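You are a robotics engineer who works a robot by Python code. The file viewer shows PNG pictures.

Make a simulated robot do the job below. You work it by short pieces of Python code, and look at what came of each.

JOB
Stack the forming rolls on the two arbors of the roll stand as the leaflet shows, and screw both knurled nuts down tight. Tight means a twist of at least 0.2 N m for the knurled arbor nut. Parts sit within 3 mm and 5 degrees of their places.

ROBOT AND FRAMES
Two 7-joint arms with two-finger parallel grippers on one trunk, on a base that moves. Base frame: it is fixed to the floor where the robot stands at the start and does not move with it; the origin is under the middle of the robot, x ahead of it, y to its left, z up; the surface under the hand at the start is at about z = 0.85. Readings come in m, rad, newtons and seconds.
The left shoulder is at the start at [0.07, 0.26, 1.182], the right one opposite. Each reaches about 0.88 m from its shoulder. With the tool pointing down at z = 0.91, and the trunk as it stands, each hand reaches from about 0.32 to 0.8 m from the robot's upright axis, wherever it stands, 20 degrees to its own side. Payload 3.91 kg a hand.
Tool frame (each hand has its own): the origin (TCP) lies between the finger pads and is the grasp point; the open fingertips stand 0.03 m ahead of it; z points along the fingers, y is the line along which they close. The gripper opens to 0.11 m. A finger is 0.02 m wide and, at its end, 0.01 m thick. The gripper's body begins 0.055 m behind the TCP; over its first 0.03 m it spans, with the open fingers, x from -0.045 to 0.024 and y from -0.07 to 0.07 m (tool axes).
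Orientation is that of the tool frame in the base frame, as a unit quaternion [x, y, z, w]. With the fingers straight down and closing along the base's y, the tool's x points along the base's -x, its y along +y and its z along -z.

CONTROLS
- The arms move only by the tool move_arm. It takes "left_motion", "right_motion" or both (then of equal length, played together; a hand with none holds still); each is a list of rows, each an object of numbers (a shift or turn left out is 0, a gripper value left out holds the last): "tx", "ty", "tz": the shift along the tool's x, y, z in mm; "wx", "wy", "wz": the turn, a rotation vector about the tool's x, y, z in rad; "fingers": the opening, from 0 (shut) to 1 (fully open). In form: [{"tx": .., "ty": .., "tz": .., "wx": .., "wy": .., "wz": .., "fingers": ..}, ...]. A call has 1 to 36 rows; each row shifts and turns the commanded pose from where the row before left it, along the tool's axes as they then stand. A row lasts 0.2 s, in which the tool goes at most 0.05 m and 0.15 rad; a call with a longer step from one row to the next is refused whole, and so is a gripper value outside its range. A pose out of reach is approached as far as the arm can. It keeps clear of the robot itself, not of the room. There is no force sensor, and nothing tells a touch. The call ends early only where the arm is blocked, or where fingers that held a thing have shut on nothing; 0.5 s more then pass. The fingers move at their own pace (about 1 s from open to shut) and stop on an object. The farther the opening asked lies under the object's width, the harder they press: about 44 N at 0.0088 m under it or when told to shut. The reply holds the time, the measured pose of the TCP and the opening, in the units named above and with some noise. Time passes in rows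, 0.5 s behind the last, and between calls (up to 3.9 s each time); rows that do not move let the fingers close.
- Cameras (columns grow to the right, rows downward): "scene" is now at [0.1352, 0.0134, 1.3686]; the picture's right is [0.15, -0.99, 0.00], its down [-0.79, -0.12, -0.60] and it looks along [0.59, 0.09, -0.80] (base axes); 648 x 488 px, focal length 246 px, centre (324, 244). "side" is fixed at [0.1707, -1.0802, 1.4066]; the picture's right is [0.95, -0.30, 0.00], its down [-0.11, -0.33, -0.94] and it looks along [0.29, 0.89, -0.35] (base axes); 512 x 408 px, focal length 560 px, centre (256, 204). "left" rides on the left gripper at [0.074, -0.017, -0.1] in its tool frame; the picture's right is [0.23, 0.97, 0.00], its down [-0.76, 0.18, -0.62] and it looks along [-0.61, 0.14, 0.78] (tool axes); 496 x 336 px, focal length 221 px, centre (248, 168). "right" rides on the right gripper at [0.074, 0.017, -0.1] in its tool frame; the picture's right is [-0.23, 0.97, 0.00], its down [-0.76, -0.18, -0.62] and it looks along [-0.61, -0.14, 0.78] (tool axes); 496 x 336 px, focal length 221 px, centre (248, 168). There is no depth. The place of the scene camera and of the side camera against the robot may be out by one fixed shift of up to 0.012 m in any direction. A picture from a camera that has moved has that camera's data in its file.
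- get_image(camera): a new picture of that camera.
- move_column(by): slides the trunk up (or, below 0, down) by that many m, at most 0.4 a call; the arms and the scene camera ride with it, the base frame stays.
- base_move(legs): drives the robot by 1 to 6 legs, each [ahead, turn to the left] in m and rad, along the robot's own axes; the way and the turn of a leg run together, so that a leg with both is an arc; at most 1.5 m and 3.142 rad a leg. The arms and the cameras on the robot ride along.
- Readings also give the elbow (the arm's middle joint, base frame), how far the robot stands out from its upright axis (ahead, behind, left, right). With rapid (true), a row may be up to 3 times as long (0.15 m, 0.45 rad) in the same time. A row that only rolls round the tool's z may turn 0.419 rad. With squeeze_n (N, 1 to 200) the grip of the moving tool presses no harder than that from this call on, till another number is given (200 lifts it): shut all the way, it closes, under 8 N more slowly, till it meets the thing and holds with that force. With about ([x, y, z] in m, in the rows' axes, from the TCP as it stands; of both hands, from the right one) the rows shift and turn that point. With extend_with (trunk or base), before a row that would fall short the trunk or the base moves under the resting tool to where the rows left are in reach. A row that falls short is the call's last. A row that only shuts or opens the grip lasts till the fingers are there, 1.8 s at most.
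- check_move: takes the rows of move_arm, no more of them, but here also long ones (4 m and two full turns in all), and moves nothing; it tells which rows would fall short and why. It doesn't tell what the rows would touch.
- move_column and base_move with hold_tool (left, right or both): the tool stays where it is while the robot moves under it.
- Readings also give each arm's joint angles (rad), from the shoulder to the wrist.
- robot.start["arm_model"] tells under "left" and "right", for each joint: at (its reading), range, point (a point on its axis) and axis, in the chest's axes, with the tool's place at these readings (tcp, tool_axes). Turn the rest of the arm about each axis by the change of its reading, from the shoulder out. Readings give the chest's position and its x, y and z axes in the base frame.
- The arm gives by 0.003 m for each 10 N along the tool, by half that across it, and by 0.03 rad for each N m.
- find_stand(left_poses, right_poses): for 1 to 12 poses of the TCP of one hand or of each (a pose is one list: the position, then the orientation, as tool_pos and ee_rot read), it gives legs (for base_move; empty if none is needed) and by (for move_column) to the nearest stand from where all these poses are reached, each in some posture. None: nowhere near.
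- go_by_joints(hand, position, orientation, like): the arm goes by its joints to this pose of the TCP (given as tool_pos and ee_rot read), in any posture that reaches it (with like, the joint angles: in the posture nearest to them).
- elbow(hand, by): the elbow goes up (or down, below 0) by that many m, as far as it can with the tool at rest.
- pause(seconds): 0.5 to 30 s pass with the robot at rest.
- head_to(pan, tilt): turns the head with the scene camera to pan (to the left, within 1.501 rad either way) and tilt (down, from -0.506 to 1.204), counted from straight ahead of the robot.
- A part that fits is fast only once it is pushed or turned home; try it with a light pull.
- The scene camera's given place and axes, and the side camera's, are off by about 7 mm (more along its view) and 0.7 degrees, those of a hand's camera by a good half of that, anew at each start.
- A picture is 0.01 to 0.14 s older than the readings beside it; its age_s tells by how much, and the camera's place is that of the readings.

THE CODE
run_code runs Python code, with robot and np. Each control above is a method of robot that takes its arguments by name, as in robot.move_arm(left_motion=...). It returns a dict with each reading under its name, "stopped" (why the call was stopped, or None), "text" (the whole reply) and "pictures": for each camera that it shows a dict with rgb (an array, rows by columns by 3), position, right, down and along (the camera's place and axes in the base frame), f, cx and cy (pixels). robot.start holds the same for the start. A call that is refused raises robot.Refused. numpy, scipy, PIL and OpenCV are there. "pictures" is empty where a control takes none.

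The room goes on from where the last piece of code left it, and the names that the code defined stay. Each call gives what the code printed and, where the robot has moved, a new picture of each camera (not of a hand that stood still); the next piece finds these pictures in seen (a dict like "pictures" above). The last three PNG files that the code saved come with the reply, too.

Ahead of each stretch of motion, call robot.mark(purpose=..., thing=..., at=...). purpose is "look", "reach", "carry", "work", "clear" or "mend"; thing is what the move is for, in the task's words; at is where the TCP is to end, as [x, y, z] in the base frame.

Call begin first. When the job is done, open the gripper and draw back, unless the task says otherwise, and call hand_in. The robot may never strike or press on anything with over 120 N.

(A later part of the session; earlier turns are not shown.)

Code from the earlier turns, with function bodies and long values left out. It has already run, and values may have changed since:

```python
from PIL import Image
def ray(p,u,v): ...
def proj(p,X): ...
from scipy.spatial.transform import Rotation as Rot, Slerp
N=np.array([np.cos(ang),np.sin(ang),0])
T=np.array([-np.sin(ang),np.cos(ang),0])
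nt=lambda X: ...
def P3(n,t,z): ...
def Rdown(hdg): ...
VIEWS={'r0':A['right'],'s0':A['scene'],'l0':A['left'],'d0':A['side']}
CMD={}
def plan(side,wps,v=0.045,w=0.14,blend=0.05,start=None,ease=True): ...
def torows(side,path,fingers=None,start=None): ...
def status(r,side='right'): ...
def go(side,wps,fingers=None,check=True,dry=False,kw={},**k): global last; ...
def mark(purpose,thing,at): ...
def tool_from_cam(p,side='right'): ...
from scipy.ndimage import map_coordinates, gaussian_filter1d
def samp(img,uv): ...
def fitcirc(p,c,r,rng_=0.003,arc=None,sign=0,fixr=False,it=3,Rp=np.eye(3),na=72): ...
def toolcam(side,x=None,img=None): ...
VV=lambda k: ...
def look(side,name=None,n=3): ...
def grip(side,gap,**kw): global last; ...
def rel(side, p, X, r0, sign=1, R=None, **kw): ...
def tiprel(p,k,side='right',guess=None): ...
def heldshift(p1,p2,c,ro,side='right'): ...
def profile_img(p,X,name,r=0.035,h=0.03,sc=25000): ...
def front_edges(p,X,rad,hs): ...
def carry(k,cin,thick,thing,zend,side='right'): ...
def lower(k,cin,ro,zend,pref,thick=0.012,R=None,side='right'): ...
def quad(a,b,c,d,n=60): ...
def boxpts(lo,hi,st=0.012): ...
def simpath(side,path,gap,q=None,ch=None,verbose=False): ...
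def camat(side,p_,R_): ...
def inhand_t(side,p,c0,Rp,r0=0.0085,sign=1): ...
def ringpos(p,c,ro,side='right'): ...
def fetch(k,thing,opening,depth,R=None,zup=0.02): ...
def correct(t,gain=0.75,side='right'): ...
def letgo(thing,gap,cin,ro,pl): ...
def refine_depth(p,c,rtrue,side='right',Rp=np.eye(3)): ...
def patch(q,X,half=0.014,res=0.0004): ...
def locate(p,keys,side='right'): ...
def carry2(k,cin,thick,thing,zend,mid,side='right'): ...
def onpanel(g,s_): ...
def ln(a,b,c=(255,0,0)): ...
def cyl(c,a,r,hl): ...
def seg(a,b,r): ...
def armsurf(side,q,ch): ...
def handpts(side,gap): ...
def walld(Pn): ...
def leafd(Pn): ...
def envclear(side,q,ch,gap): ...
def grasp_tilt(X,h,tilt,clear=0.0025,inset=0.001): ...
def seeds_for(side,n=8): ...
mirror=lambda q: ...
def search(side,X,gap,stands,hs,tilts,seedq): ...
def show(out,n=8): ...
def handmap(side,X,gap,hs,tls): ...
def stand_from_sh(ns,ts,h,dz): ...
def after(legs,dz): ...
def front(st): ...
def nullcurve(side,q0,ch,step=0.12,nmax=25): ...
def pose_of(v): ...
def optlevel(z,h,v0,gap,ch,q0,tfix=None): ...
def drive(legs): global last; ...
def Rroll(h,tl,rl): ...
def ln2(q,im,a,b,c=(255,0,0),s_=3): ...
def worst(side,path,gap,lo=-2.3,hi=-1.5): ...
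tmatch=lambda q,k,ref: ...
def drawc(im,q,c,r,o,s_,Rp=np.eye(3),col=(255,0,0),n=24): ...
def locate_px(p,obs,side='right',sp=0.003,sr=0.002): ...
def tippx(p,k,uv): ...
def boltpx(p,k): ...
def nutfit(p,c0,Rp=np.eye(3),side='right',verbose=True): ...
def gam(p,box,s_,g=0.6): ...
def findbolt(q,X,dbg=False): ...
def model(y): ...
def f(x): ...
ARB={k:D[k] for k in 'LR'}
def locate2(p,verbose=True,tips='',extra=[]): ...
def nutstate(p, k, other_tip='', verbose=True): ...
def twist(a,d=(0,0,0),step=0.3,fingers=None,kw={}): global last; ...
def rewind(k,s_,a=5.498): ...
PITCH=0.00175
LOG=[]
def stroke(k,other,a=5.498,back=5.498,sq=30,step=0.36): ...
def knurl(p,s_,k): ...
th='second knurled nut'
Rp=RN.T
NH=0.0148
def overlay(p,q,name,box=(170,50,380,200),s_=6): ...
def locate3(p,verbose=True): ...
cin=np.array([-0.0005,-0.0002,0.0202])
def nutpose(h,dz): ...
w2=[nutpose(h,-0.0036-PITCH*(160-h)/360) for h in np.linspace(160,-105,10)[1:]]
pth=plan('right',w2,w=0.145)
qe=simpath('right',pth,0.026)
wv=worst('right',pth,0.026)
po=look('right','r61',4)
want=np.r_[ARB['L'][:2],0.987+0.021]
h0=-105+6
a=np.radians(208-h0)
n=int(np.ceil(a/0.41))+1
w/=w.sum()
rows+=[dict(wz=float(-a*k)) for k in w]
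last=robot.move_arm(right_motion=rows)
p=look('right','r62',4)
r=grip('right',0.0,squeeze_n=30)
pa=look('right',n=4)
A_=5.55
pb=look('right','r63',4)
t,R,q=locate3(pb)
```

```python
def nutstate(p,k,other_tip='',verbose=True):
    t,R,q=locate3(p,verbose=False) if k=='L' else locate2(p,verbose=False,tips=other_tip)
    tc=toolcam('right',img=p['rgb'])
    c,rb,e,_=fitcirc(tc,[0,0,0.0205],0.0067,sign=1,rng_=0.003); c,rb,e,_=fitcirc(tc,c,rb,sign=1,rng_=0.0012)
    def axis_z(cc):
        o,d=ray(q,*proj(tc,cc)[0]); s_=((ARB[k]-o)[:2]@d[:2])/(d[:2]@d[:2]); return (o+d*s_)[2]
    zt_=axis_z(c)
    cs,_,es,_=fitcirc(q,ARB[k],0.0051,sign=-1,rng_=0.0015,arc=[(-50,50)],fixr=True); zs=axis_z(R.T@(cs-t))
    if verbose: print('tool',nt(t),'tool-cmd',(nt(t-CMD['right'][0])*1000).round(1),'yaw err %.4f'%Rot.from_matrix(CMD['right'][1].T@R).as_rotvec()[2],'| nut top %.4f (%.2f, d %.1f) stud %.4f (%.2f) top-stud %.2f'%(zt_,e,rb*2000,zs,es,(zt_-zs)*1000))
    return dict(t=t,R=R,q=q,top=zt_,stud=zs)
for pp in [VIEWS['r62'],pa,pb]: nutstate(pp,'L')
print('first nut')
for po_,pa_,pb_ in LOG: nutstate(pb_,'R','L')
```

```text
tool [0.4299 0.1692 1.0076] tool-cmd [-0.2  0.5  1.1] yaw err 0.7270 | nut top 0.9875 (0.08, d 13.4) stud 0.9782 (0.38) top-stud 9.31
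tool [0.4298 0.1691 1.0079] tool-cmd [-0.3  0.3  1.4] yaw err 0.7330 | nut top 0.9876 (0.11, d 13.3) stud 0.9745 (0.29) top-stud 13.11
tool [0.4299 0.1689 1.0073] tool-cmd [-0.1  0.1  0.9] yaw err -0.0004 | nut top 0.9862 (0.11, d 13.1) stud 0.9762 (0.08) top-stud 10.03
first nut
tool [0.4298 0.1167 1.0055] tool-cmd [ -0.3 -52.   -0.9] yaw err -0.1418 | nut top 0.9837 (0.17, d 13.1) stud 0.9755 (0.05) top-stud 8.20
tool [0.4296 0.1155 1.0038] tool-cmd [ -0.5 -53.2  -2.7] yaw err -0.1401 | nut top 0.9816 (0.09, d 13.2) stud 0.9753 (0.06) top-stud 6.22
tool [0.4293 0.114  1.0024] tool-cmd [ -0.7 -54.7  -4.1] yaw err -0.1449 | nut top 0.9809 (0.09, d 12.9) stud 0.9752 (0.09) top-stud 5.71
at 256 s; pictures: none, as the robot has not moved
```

```python
LOG1=list(LOG); LOG.clear()
for i in range(2):
    pa,pb,sb=stroke('L','',a=A_,back=A_)
overlay(pb,sb['q'],'a.png')
ps=look('side',n=6); Image.fromarray(gam(ps,(130,140,230,240),10)).save('b.png')
```

```text
stopped None | nt [0.4319 0.172  1.0066] cmd [0.4301 0.1687 1.0065] gap 0.038 q [ 1.47 -0.1  -1.98  2.01 -1.25 -0.26  2.82] chestz 1.4007
tool [0.4307 0.1685 1.0075] tool-cmd [ 0.6 -0.2  1. ] yaw err -0.0001 | nut top 0.9863 (0.12, d 13.1) stud 0.9760 (0.06) top-stud 10.22
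stopped None | nt [0.4306 0.1709 1.0077] cmd [0.4297 0.1689 1.0062] gap 0.038 q [ 1.61 -0.17 -2.14  2.03 -1.03 -0.21 -2.69] chestz 1.3992
["right joints allow a turn about the tool's z of: [5.76, -0.349]"]
tool [0.4301 0.1684 1.0084] tool-cmd [ 0.4 -0.5  2.2] yaw err -0.0040 | nut top 0.9862 (0.10, d 13.0) stud 0.9754 (0.15) top-stud 10.74
stopped None | nt [0.4303 0.1714 1.0078] cmd [0.4297 0.1689 1.0062] gap 0.0254 q [ 1.61 -0.17 -2.14  2.03 -1.03 -0.21 -2.68] chestz 1.3992
tool [0.4299 0.1689 1.0085] tool-cmd [0.2 0.1 2.3] yaw err 0.0028 | nut top 0.9862 (0.13, d 13.1) stud 0.9753 (0.17) top-stud 10.96
stopped None | nt [0.4325 0.172  1.0062] cmd [0.4297 0.1689 1.0047] gap 0.0257 q [ 1.48 -0.11 -1.99  2.   -1.23 -0.26  2.82] chestz 1.4022
["right joints allow a turn about the tool's z of: [0.175, -5.934]"]
tool [0.43   0.1687 1.0071] tool-cmd [ 0.3 -0.1  2.4] yaw err -0.0006 | nut top 0.9849 (0.12, d 13.3) stud 0.9759 (0.11) top-stud 8.97
----
stopped None | nt [0.4306 0.1722 1.0056] cmd [0.4297 0.1689 1.0047] gap 0.0385 q [ 1.48 -0.11 -2.    2.   -1.23 -0.26  2.82] chestz 1.4021
tool [0.4303 0.1691 1.0058] tool-cmd [0.6 0.2 1.1] yaw err 0.0001 | nut top 0.9846 (0.09, d 13.2) stud 0.9758 (0.07) top-stud 8.79
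stopped None | nt [0.4305 0.1698 1.0051] cmd [0.4296 0.1686 1.0044] gap 0.0385 q [ 1.63 -0.19 -2.17  2.03 -0.99 -0.21 -2.68] chestz 1.3993
["right joints allow a turn about the tool's z of: [5.76, -0.349]"]
tool [0.4292 0.1676 1.0062] tool-cmd [-0.3 -1.   1.7] yaw err -0.0001 | nut top 0.9843 (0.10, d 12.9) stud 0.9751 (0.09) top-stud 9.18
stopped None | nt [0.4306 0.1713 1.0065] cmd [0.4296 0.1686 1.0044] gap 0.026 q [ 1.63 -0.19 -2.17  2.03 -0.99 -0.21 -2.68] chestz 1.3993
tool [0.4292 0.1686 1.0065] tool-cmd [-0.4 -0.   2.1] yaw err -0.0001 | nut top 0.9842 (0.10, d 12.9) stud 0.9755 (0.07) top-stud 8.71
stopped None | nt [0.4301 0.1719 1.0046] cmd [0.4296 0.1686 1.0029] gap 0.026 q [ 1.45 -0.1  -1.97  2.   -1.26 -0.26  2.81] chestz 1.4016
["right joints allow a turn about the tool's z of: [0.175, -5.934]"]
tool [0.4297 0.1682 1.0056] tool-cmd [ 0.2 -0.5  2.8] yaw err -0.0010 | nut top 0.9831 (0.09, d 13.1) stud 0.9762 (0.07) top-stud 6.94
----
at 275 s; pictures: scene, side, a.png, b.png
```

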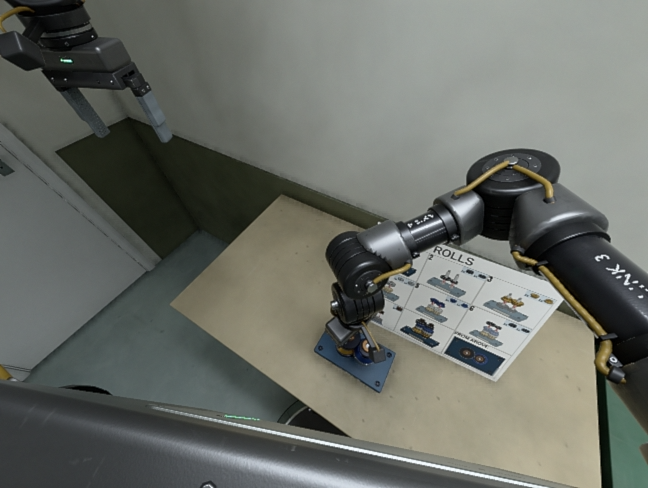

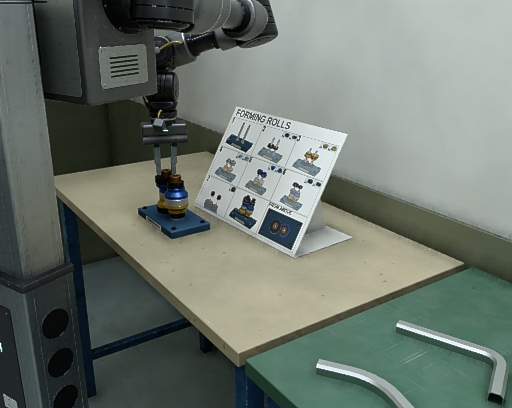

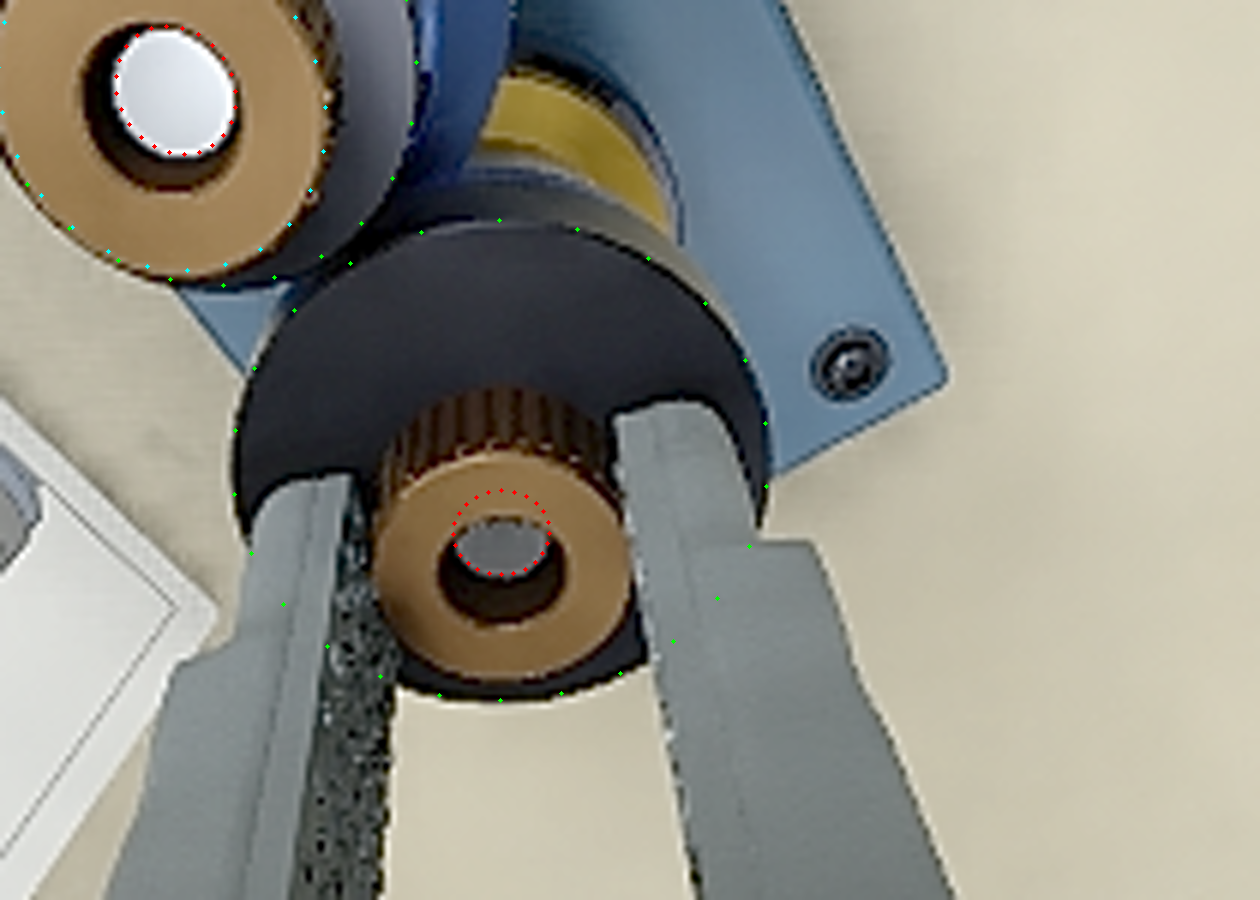

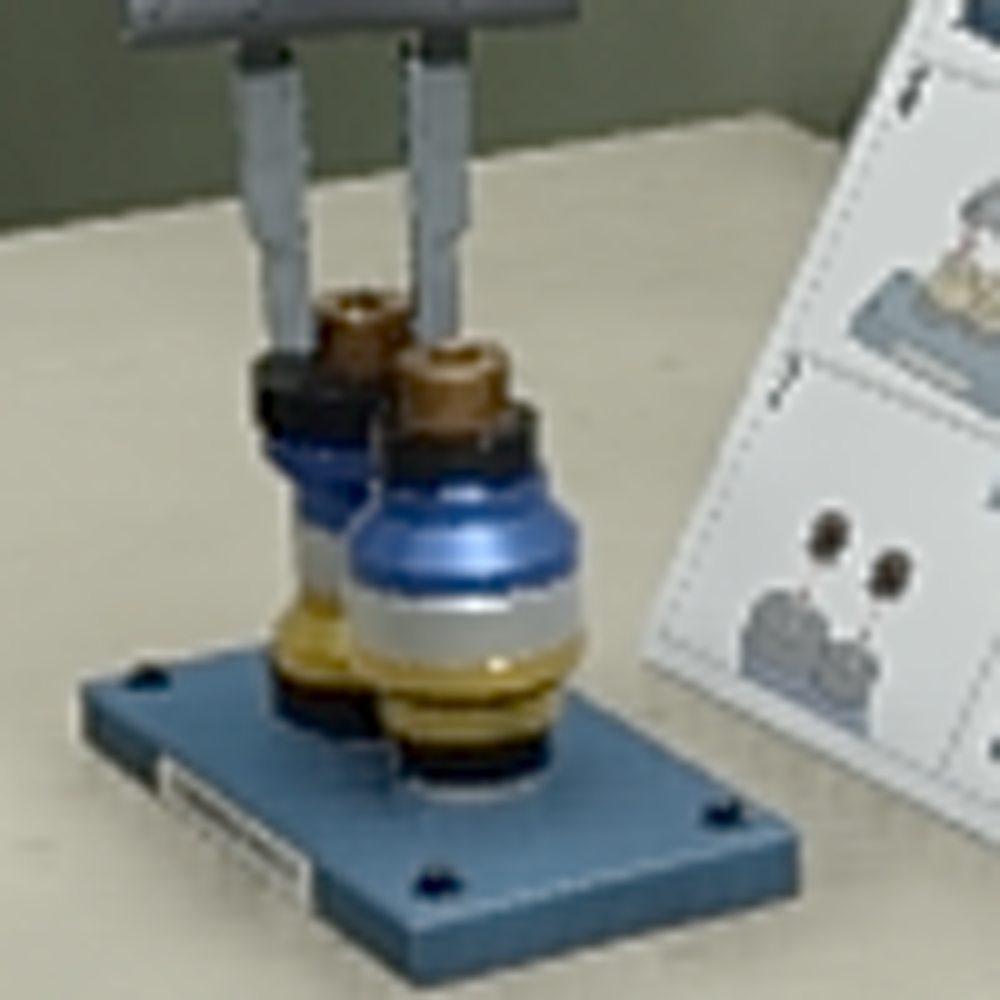

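```python
def knurl_hand(p):
    tc=toolcam('right',img=p['rgb'])
    c,rb,e,_=fitcirc(tc,[0,0,0.0205],0.0067,sign=1,rng_=0.003); c,rb,e,_=fitcirc(tc,c,rb,sign=1,rng_=0.0012)
    th_=np.radians(np.linspace(-35,60,191))
    X=np.array([[c[0]+0.0137*np.cos(a),c[1]+0.0137*np.sin(a),c[2]+dz] for dz in np.linspace(0.004,0.011,8) for a in th_])
    I=samp(p['rgb'],proj(tc,X).reshape(8,-1,2)).sum(2).mean(0); I=I/gaussian_filter1d(I,25)-1; I*=np.hanning(len(I))
    F=(I*np.exp(-1j*30*th_)).sum(); return round((-np.degrees(np.angle(F))/30)%12,2),round(abs(F),1)
for po_,pa_,pb_ in LOG1+LOG: print(knurl_hand(pa_),knurl_hand(pb_))
pa,pb,sb=stroke('L','',a=3.9,back=A_)
print(knurl_hand(pa),knurl_hand(pb)); knurl(pb,sb,'L')
overlay(pb,sb['q'],'a.png')
ps=look('side',n=6); Image.fromarray(gam(ps,(130,140,230,240),10)).save('b.png')
```

```text
(np.float64(10.62), np.float64(17.6)) (np.float64(9.27), np.float64(17.5))
(np.float64(1.53), np.float64(16.4)) (np.float64(0.33), np.float64(17.4))
(np.float64(4.36), np.float64(18.3)) (np.float64(2.76), np.float64(18.5))
(np.float64(6.61), np.float64(19.6)) (np.float64(6.69), np.float64(21.2))
(np.float64(2.11), np.float64(19.6)) (np.float64(1.24), np.float64(20.8))
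stopped None | nt [0.4304 0.1721 1.0044] cmd [0.4296 0.1686 1.0029] gap 0.0381 q [ 1.45 -0.1  -1.97  2.   -1.26 -0.26  2.81] chestz 1.4016
tool [0.43   0.1685 1.0053] tool-cmd [ 0.4 -0.1  2.4] yaw err 0.0004 | nut top 0.9833 (0.12, d 13.1) stud 0.9763 (0.06) top-stud 7.06
stopped None | nt [0.43   0.171  1.0033] cmd [0.4296 0.1688 1.0019] gap 0.0381 q [ 1.59 -0.17 -2.14  2.01 -1.03 -0.22 -2.7 ] chestz 1.4027
["right joints allow a turn about the tool's z of: [5.76, -0.349]"]
tool [0.4295 0.1686 1.0041] tool-cmd [-0.2 -0.2  2.2] yaw err -0.0053 | nut top 0.9829 (0.13, d 13.2) stud 0.9754 (0.12) top-stud 7.57
stopped None | nt [0.4304 0.1712 1.0031] cmd [0.4296 0.1688 1.0019] gap 0.0257 q [ 1.59 -0.17 -2.14  2.01 -1.03 -0.22 -2.7 ] chestz 1.4027
tool [0.43   0.1689 1.0035] tool-cmd [0.4 0.1 1.6] yaw err -0.0008 | nut top 0.9827 (0.17, d 13.1) stud 0.9752 (0.10) top-stud 7.43
stopped None | nt [0.4312 0.1722 1.0024] cmd [0.4296 0.1688 1.0008] gap 0.0259 q [ 1.46 -0.1  -1.98  2.   -1.25 -0.26  1.16] chestz 1.4001
["right joints allow a turn about the tool's z of: [1.745, -4.189]"]
tool [0.4301 0.1688 1.0029] tool-cmd [0.4 0.  2.1] yaw err -0.0010 | nut top 0.9817 (0.12, d 12.7) stud 0.9754 (0.10) top-stud 6.30
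----
(np.float64(7.75), np.float64(20.2)) (np.float64(9.41), np.float64(21.7))
hand heading 1.90 deg, knurl phase in the room 4.91 deg (mod 12), strength 21.8
at 284 s; pictures: scene, right, side, a.png, b.png
```

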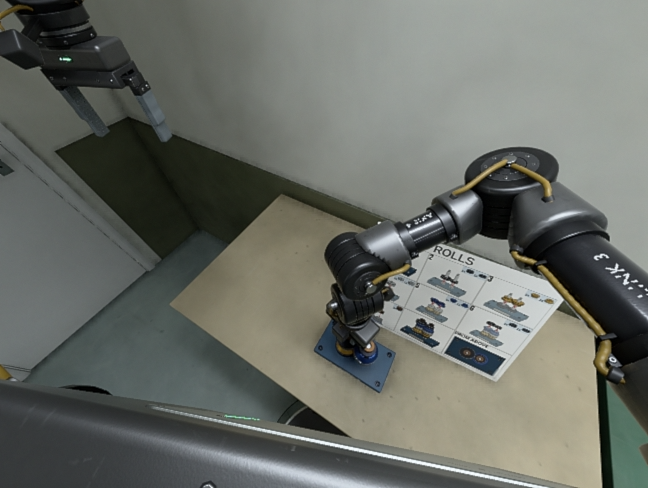

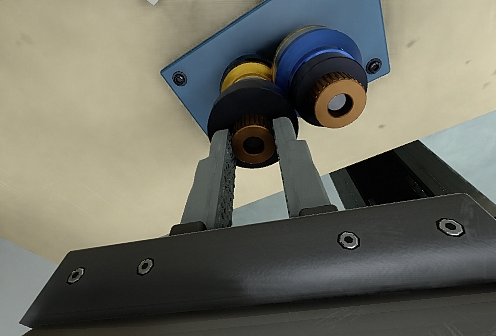

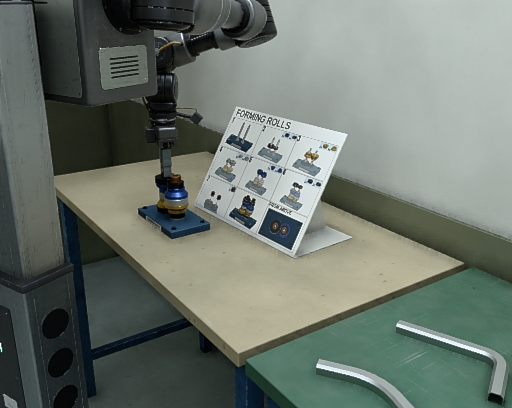

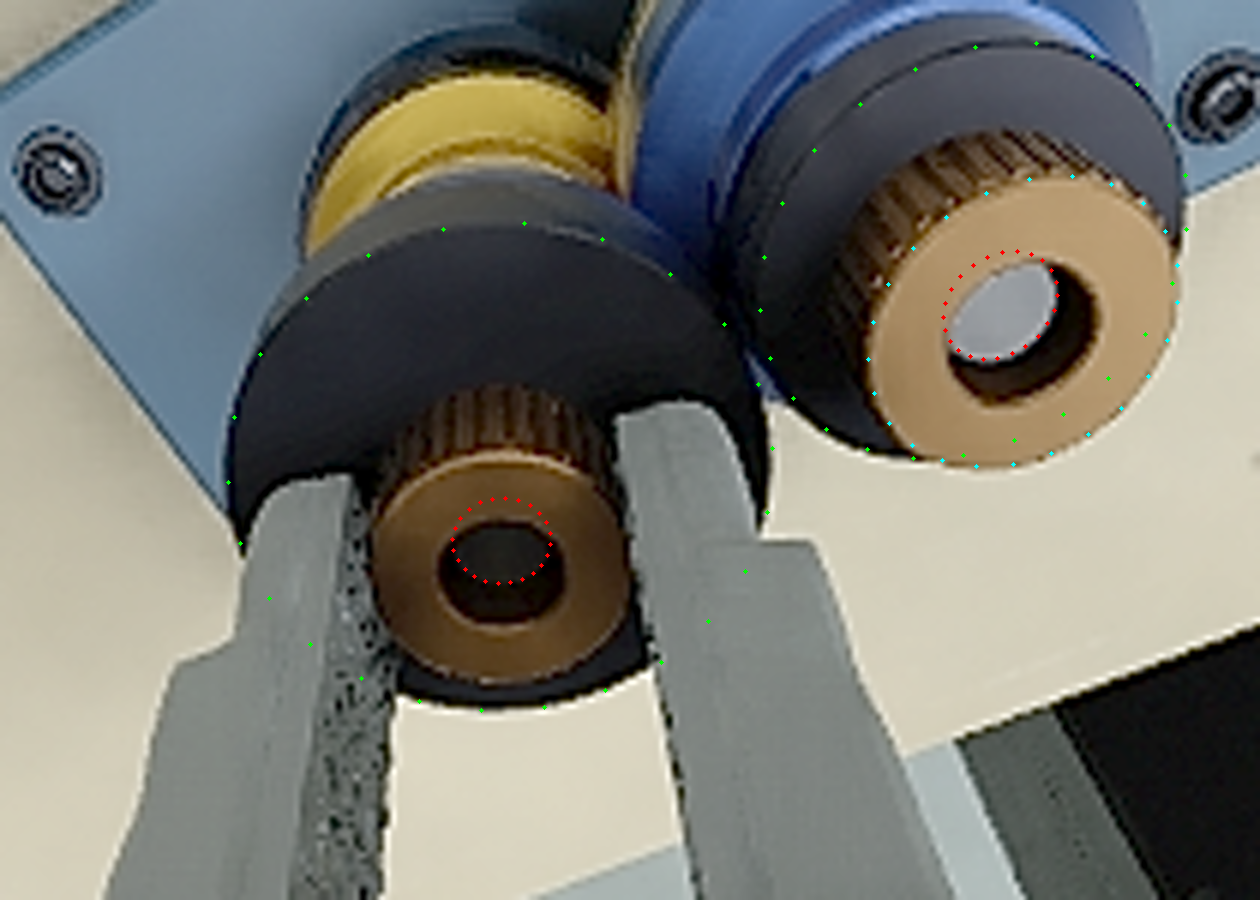

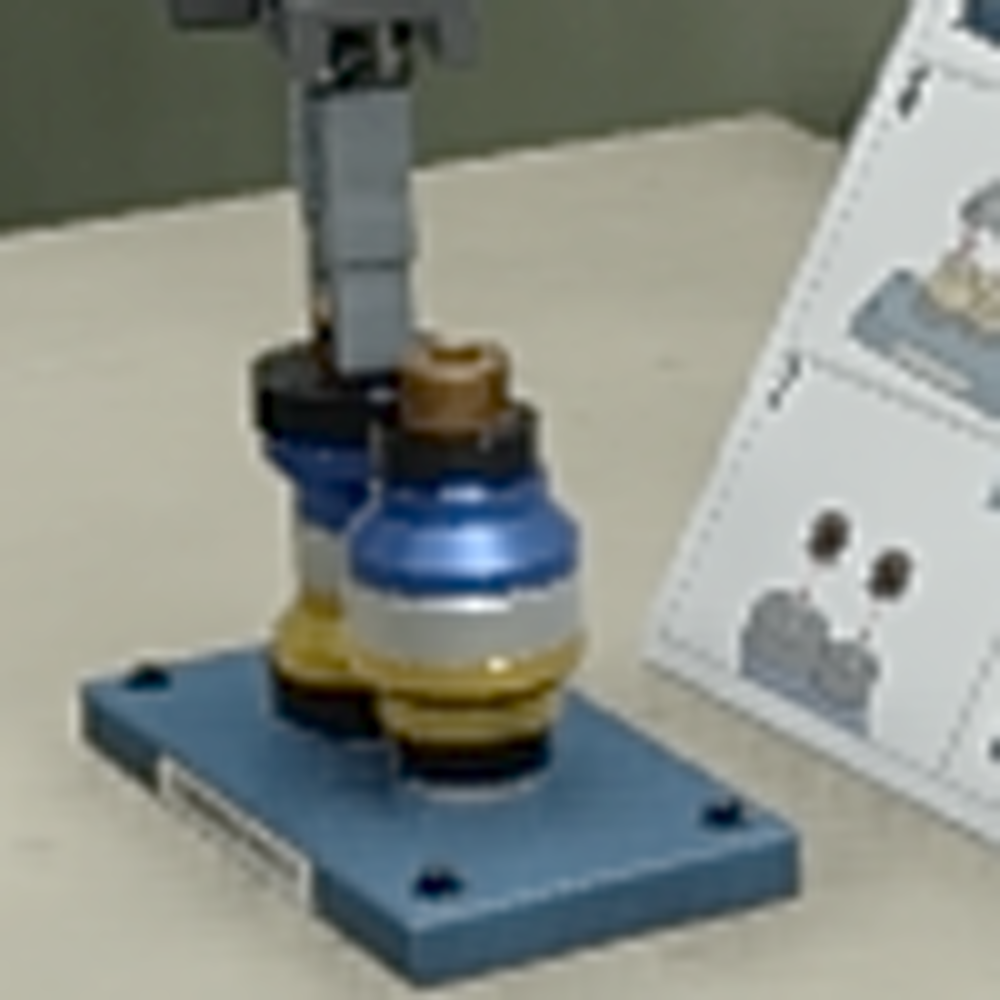

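```python
tot=0
for i in range(2):
    a=np.radians(42)
    twist(a,[0,0,0],step=0.12,fingers=0.0,kw=dict(squeeze_n=60)); tot+=a
    pc=look('right',n=5); sc=nutstate(pc,'L'); print(knurl_hand(pc)); knurl(pc,sc,'L')
    ye=Rot.from_matrix(CMD['right'][1].T@sc['R']).as_rotvec()[2]
    if ye<-0.006: break
print(tot)
overlay(pc,sc['q'],'a.png')
```

```text
stopped None | nt [0.4299 0.1711 1.0039] cmd [0.4296 0.1688 1.0008] gap 0.0258 q [ 1.47 -0.11 -2.    2.   -1.24 -0.26  1.89] chestz 1.4022
["right joints allow a turn about the tool's z of: [1.047, -5.061]"]
tool [0.4303 0.1681 1.0021] tool-cmd [ 0.7 -0.6  1.3] yaw err -0.0013 | nut top 0.9812 (0.15, d 13.1) stud 0.9753 (0.09) top-stud 5.87
(np.float64(9.06), np.float64(22.1))
hand heading -40.08 deg, knurl phase in the room 10.97 deg (mod 12), strength 22.2
stopped None | nt [0.4296 0.1708 1.0038] cmd [0.4296 0.1688 1.0008] gap 0.0252 q [ 1.47 -0.11 -2.    2.   -1.23 -0.26  2.61] chestz 1.4027
["right joints allow a turn about the tool's z of: [0.349, -5.76]"]
tool [0.4297 0.1676 1.0033] tool-cmd [ 0.1 -1.1  2.5] yaw err -0.0178 | nut top 0.9818 (0.10, d 13.1) stud 0.9761 (0.08) top-stud 5.71
(np.float64(4.44), np.float64(22.8))
hand heading -81.14 deg, knurl phase in the room 10.47 deg (mod 12), strength 23.1
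1.4660765716752369
at 288 s; pictures: scene, right, side, a.png
```

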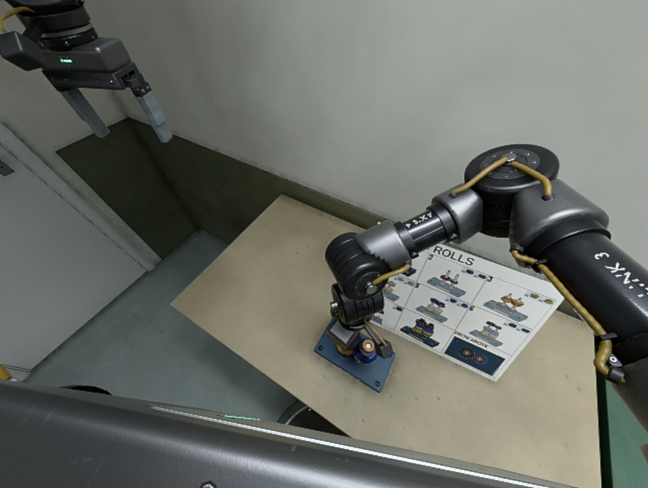

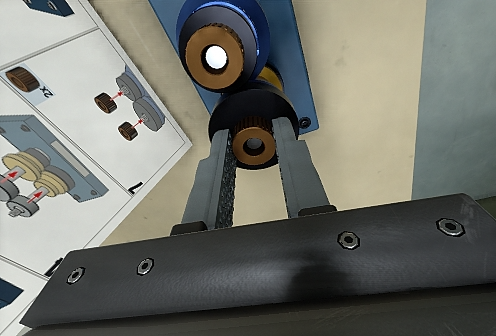

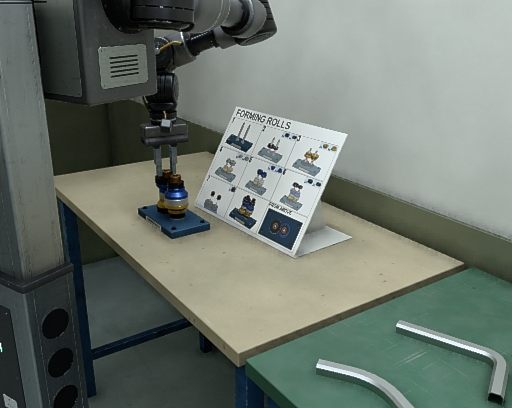

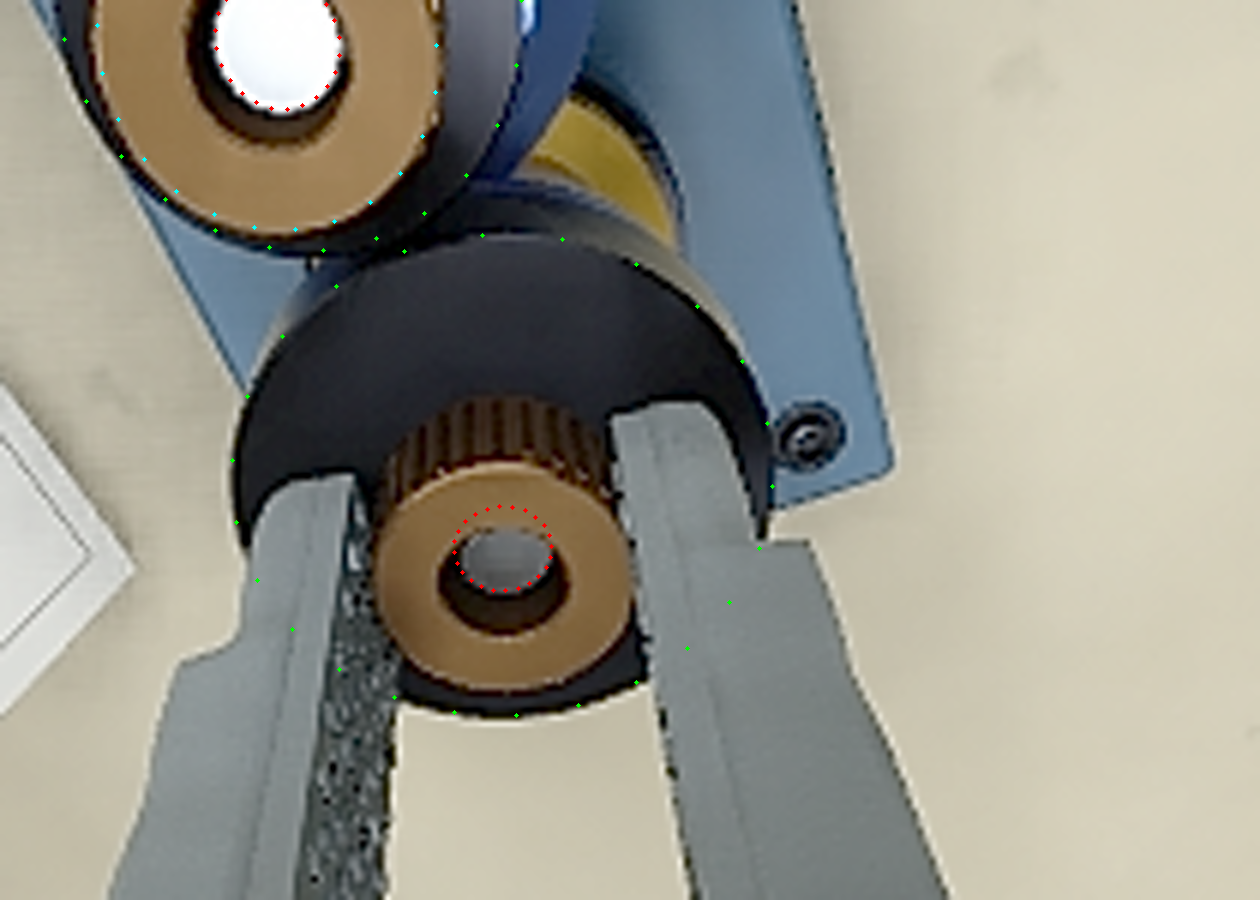

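```python
up=P3(0.415,0.160,1.10)
mark('clear',th,up)
grip('right',0.045)
pd_=look('right','r70',5); sd=nutstate(pd_,'L'); knurl(pd_,sd,'L')
dy=Rot.from_matrix(sc['R'].T@sd['R']).as_rotvec()[2]; print('spring-back',dy,'-> N m',dy/0.03)
print('by readings',Rot.from_matrix(tool_from_cam(pc)[1].T@tool_from_cam(pd_)[1]).as_rotvec())
overlay(pd_,sd['q'],'a.png')
```

```text
stopped None | nt [0.431  0.1723 1.0028] cmd [0.4296 0.1688 1.0008] gap 0.0455 q [ 1.47 -0.11 -2.    1.99 -1.23 -0.26  2.62] chestz 1.4021
Traceback (most recent call last):
  File "code92", line 3, in locate3
    t,R,q=locate2(p,verbose=False)
          ~~~~~~~^^^^^^^^^^^^^^^^^
  File "code70", line 14, in locate2
    so=solve(obs); q=camadj(camadj(p,so.x),CAL['r'])
  File "code70", line 13, in solve
    return least_squares(f,np.r_[camR(p).T@P3(-0.001,-0.003,0),0,0,0],x_scale=0.001,loss='cauchy',f_scale=3)
  File "code70", line 12, in f
    return np.r_[np.concatenate([(proj(qq,X)[0]-uv)/sig for _,X,uv,sig in obs]),(camR(p)@x[:3]-P3(-0.001,-0.003,-0.0004))/0.0015,x[3:]/0.0012]
                 ~~~~~~~~~~~~~~^^^^^^^^^^^^^^^^^^^^^^^^^^^^^^^^^^^^^^^^^^^^^^^^
ValueError: need at least one array to concatenate
at 288 s; pictures: scene, right, side
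```

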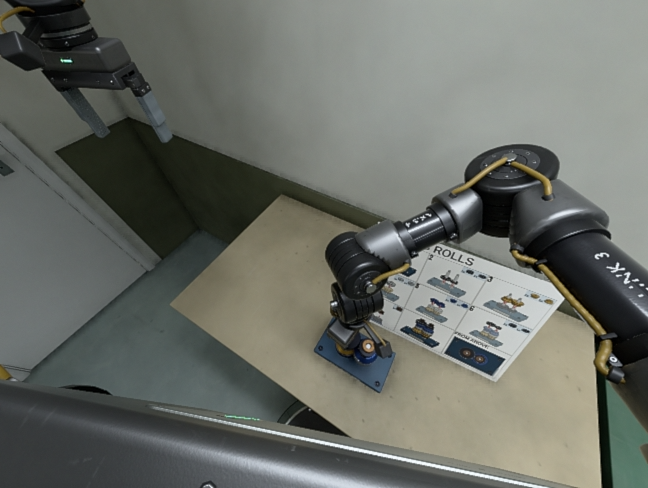

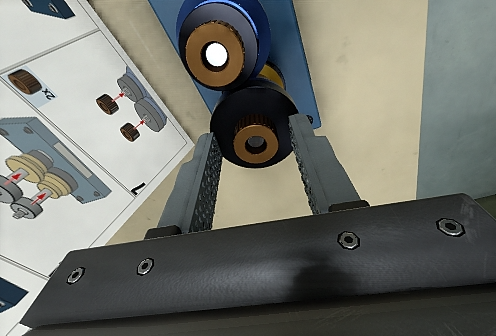

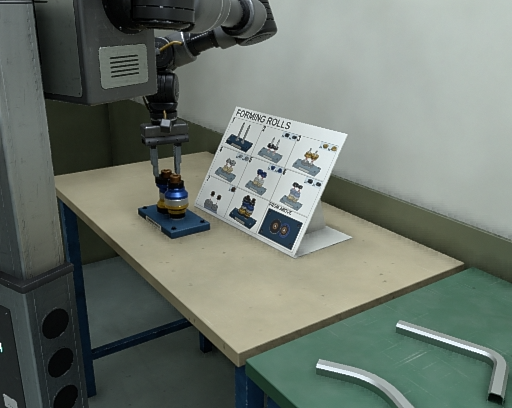

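```python
rv=Rot.from_matrix(tool_from_cam(pc)[1].T@tool_from_cam(pd_)[1]).as_rotvec(); print('by readings',rv,'-> N m',rv[2]/0.03)
print('yaw vs cmd: loaded',Rot.from_matrix(CMD['right'][1].T@tool_from_cam(pc)[1]).as_rotvec(),'free',Rot.from_matrix(CMD['right'][1].T@tool_from_cam(pd_)[1]).as_rotvec())
print(knurl_hand(pc),knurl_hand(pd_))
hh=np.degrees(np.arctan2(CMD['right'][1][:,0]@T,CMD['right'][1][:,0]@N)); print(hh)
wup=[(CMD['right'][0]+[0,0,0.03],CMD['right'][1],0.02),(P3(0.425,0.185,1.11),CMD['right'][1],0.035)]
go('right',wup,fingers=0.08,dry=True); worst('right',plan('right',wup),0.08)
```

```text
by readings [-0.0034  0.0025  0.0169] -> N m 0.564628390605621
yaw vs cmd: loaded [ 0.0042  0.0035 -0.0162] free [0.0008 0.006  0.0007]
(np.float64(4.44), np.float64(22.8)) (np.float64(3.47), np.float64(22.0))
-99.45354010102105
6 every row is in reach
worst over elbow [0.08  0.08  0.375 0.204 0.126 0.271] [0 0 0 2 0 0]
at 288 s; pictures: scene, side
```

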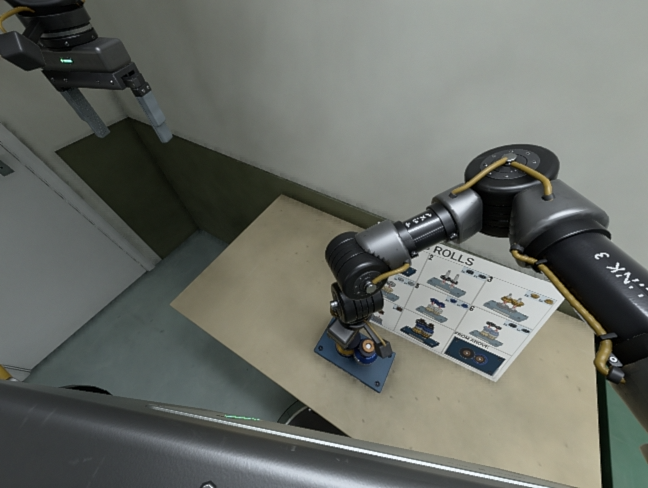

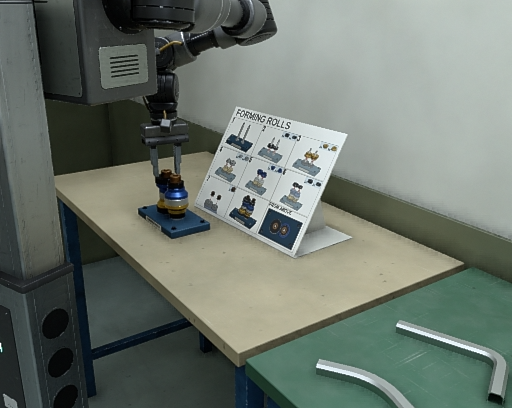

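```python
wup=[(CMD['right'][0]+[0,0,0.03],CMD['right'][1],0.02),(P3(0.425,0.175,1.12),CMD['right'][1],0.035)]
mark('clear',th,wup[-1][0])
go('right',wup,fingers=0.08)
p=look('right','r71',5); Image.fromarray(gam(p,(150,0,350,150),6)).save('a.png')
ps=look('side',n=6); Image.fromarray(gam(ps,(125,100,365,265),5)).save('b.png')
psc=look('scene',n=6); Image.fromarray(gam(psc,(290,230,580,410),4)).save('c.png')
```

```text
stopped None | nt [0.425  0.1784 1.1217] cmd [0.425 0.175 1.12 ] gap 0.0802 q [ 1.77 -0.12 -1.83  2.17 -1.23  0.01  2.81] chestz 1.4022
at 290 s; pictures: scene, right, side, a.png, b.png, c.png
```

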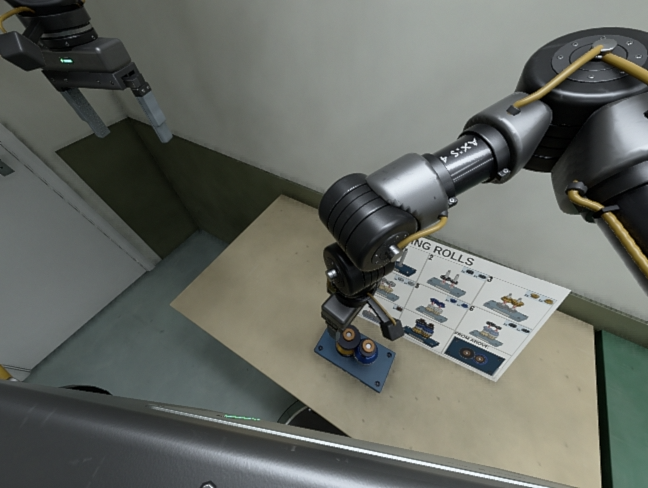

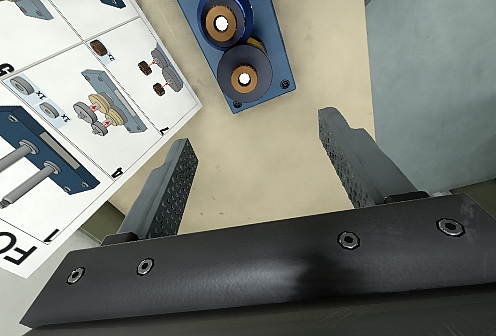

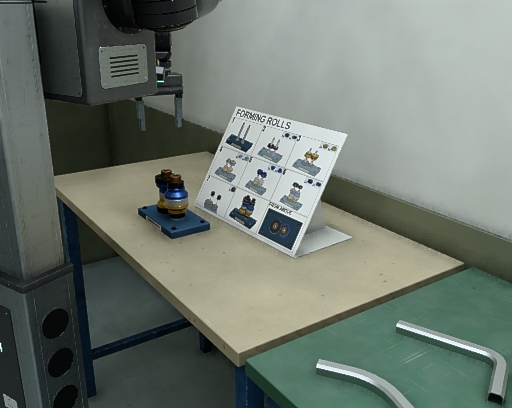

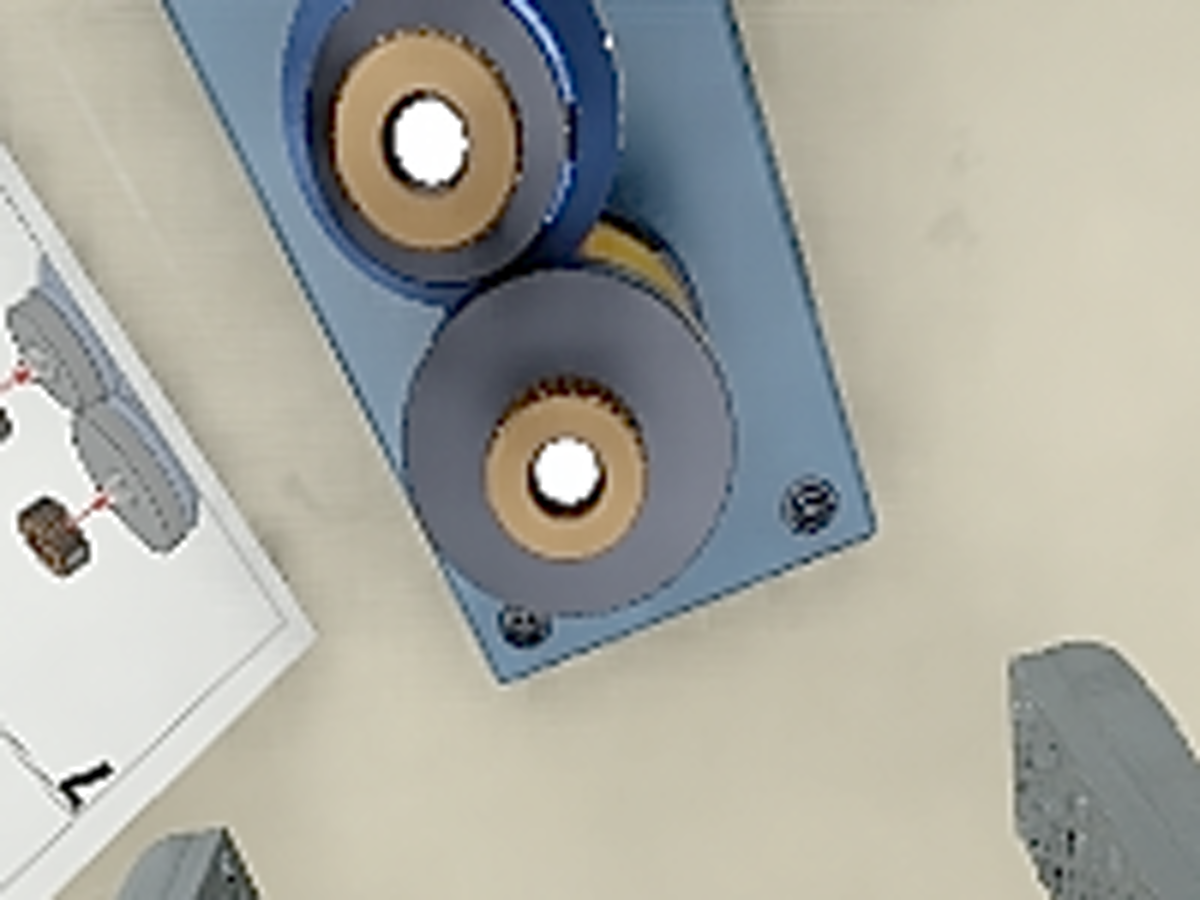

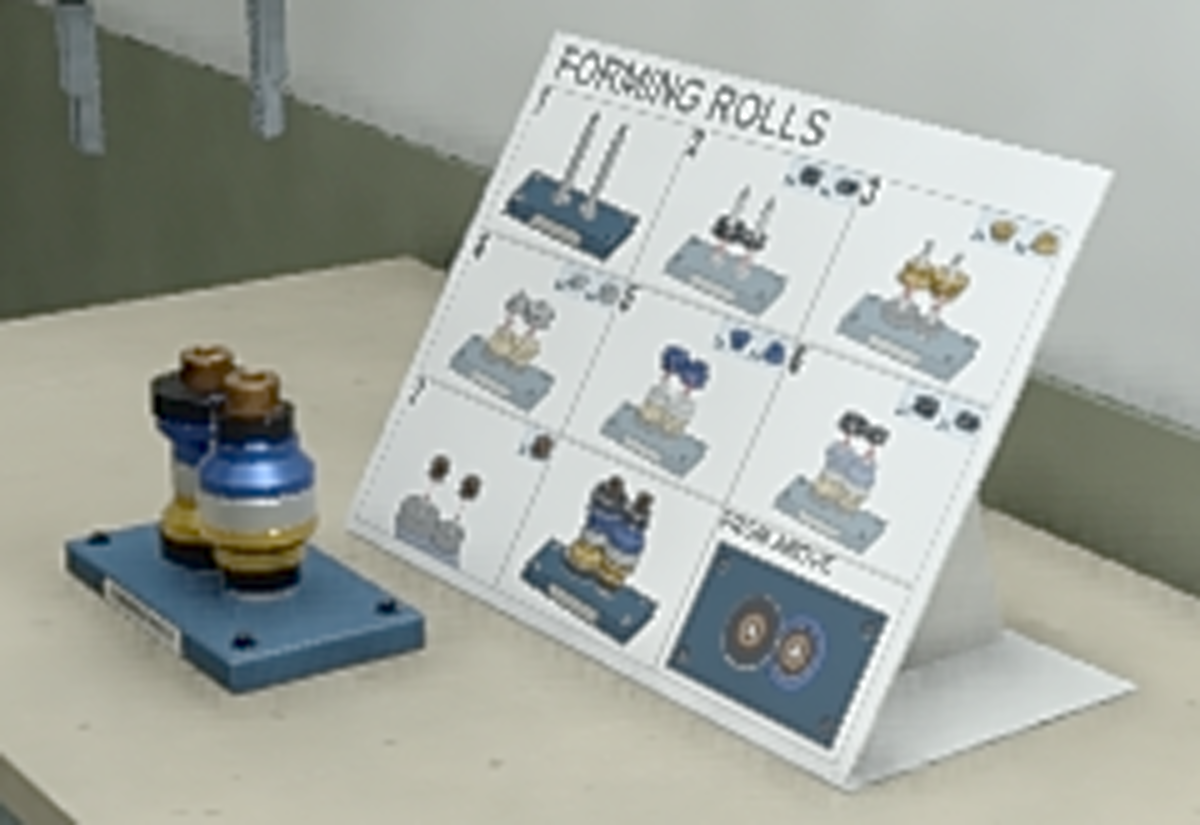

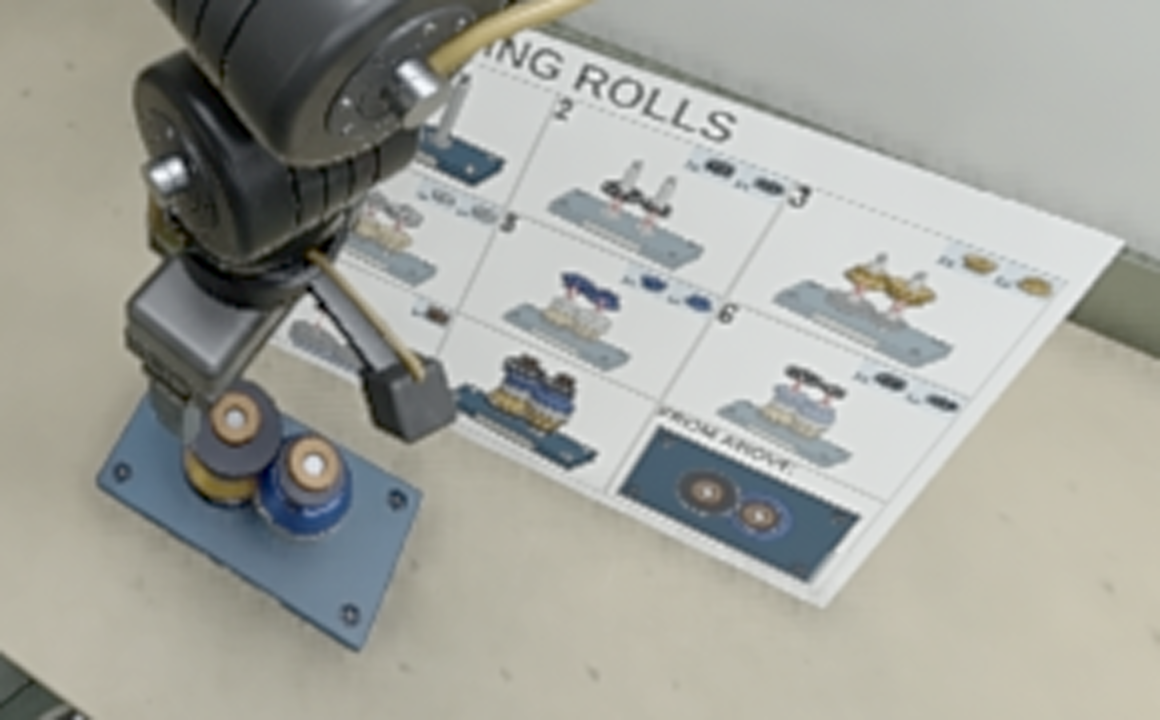

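Request:
hand_in()

```text
Handed in.
```

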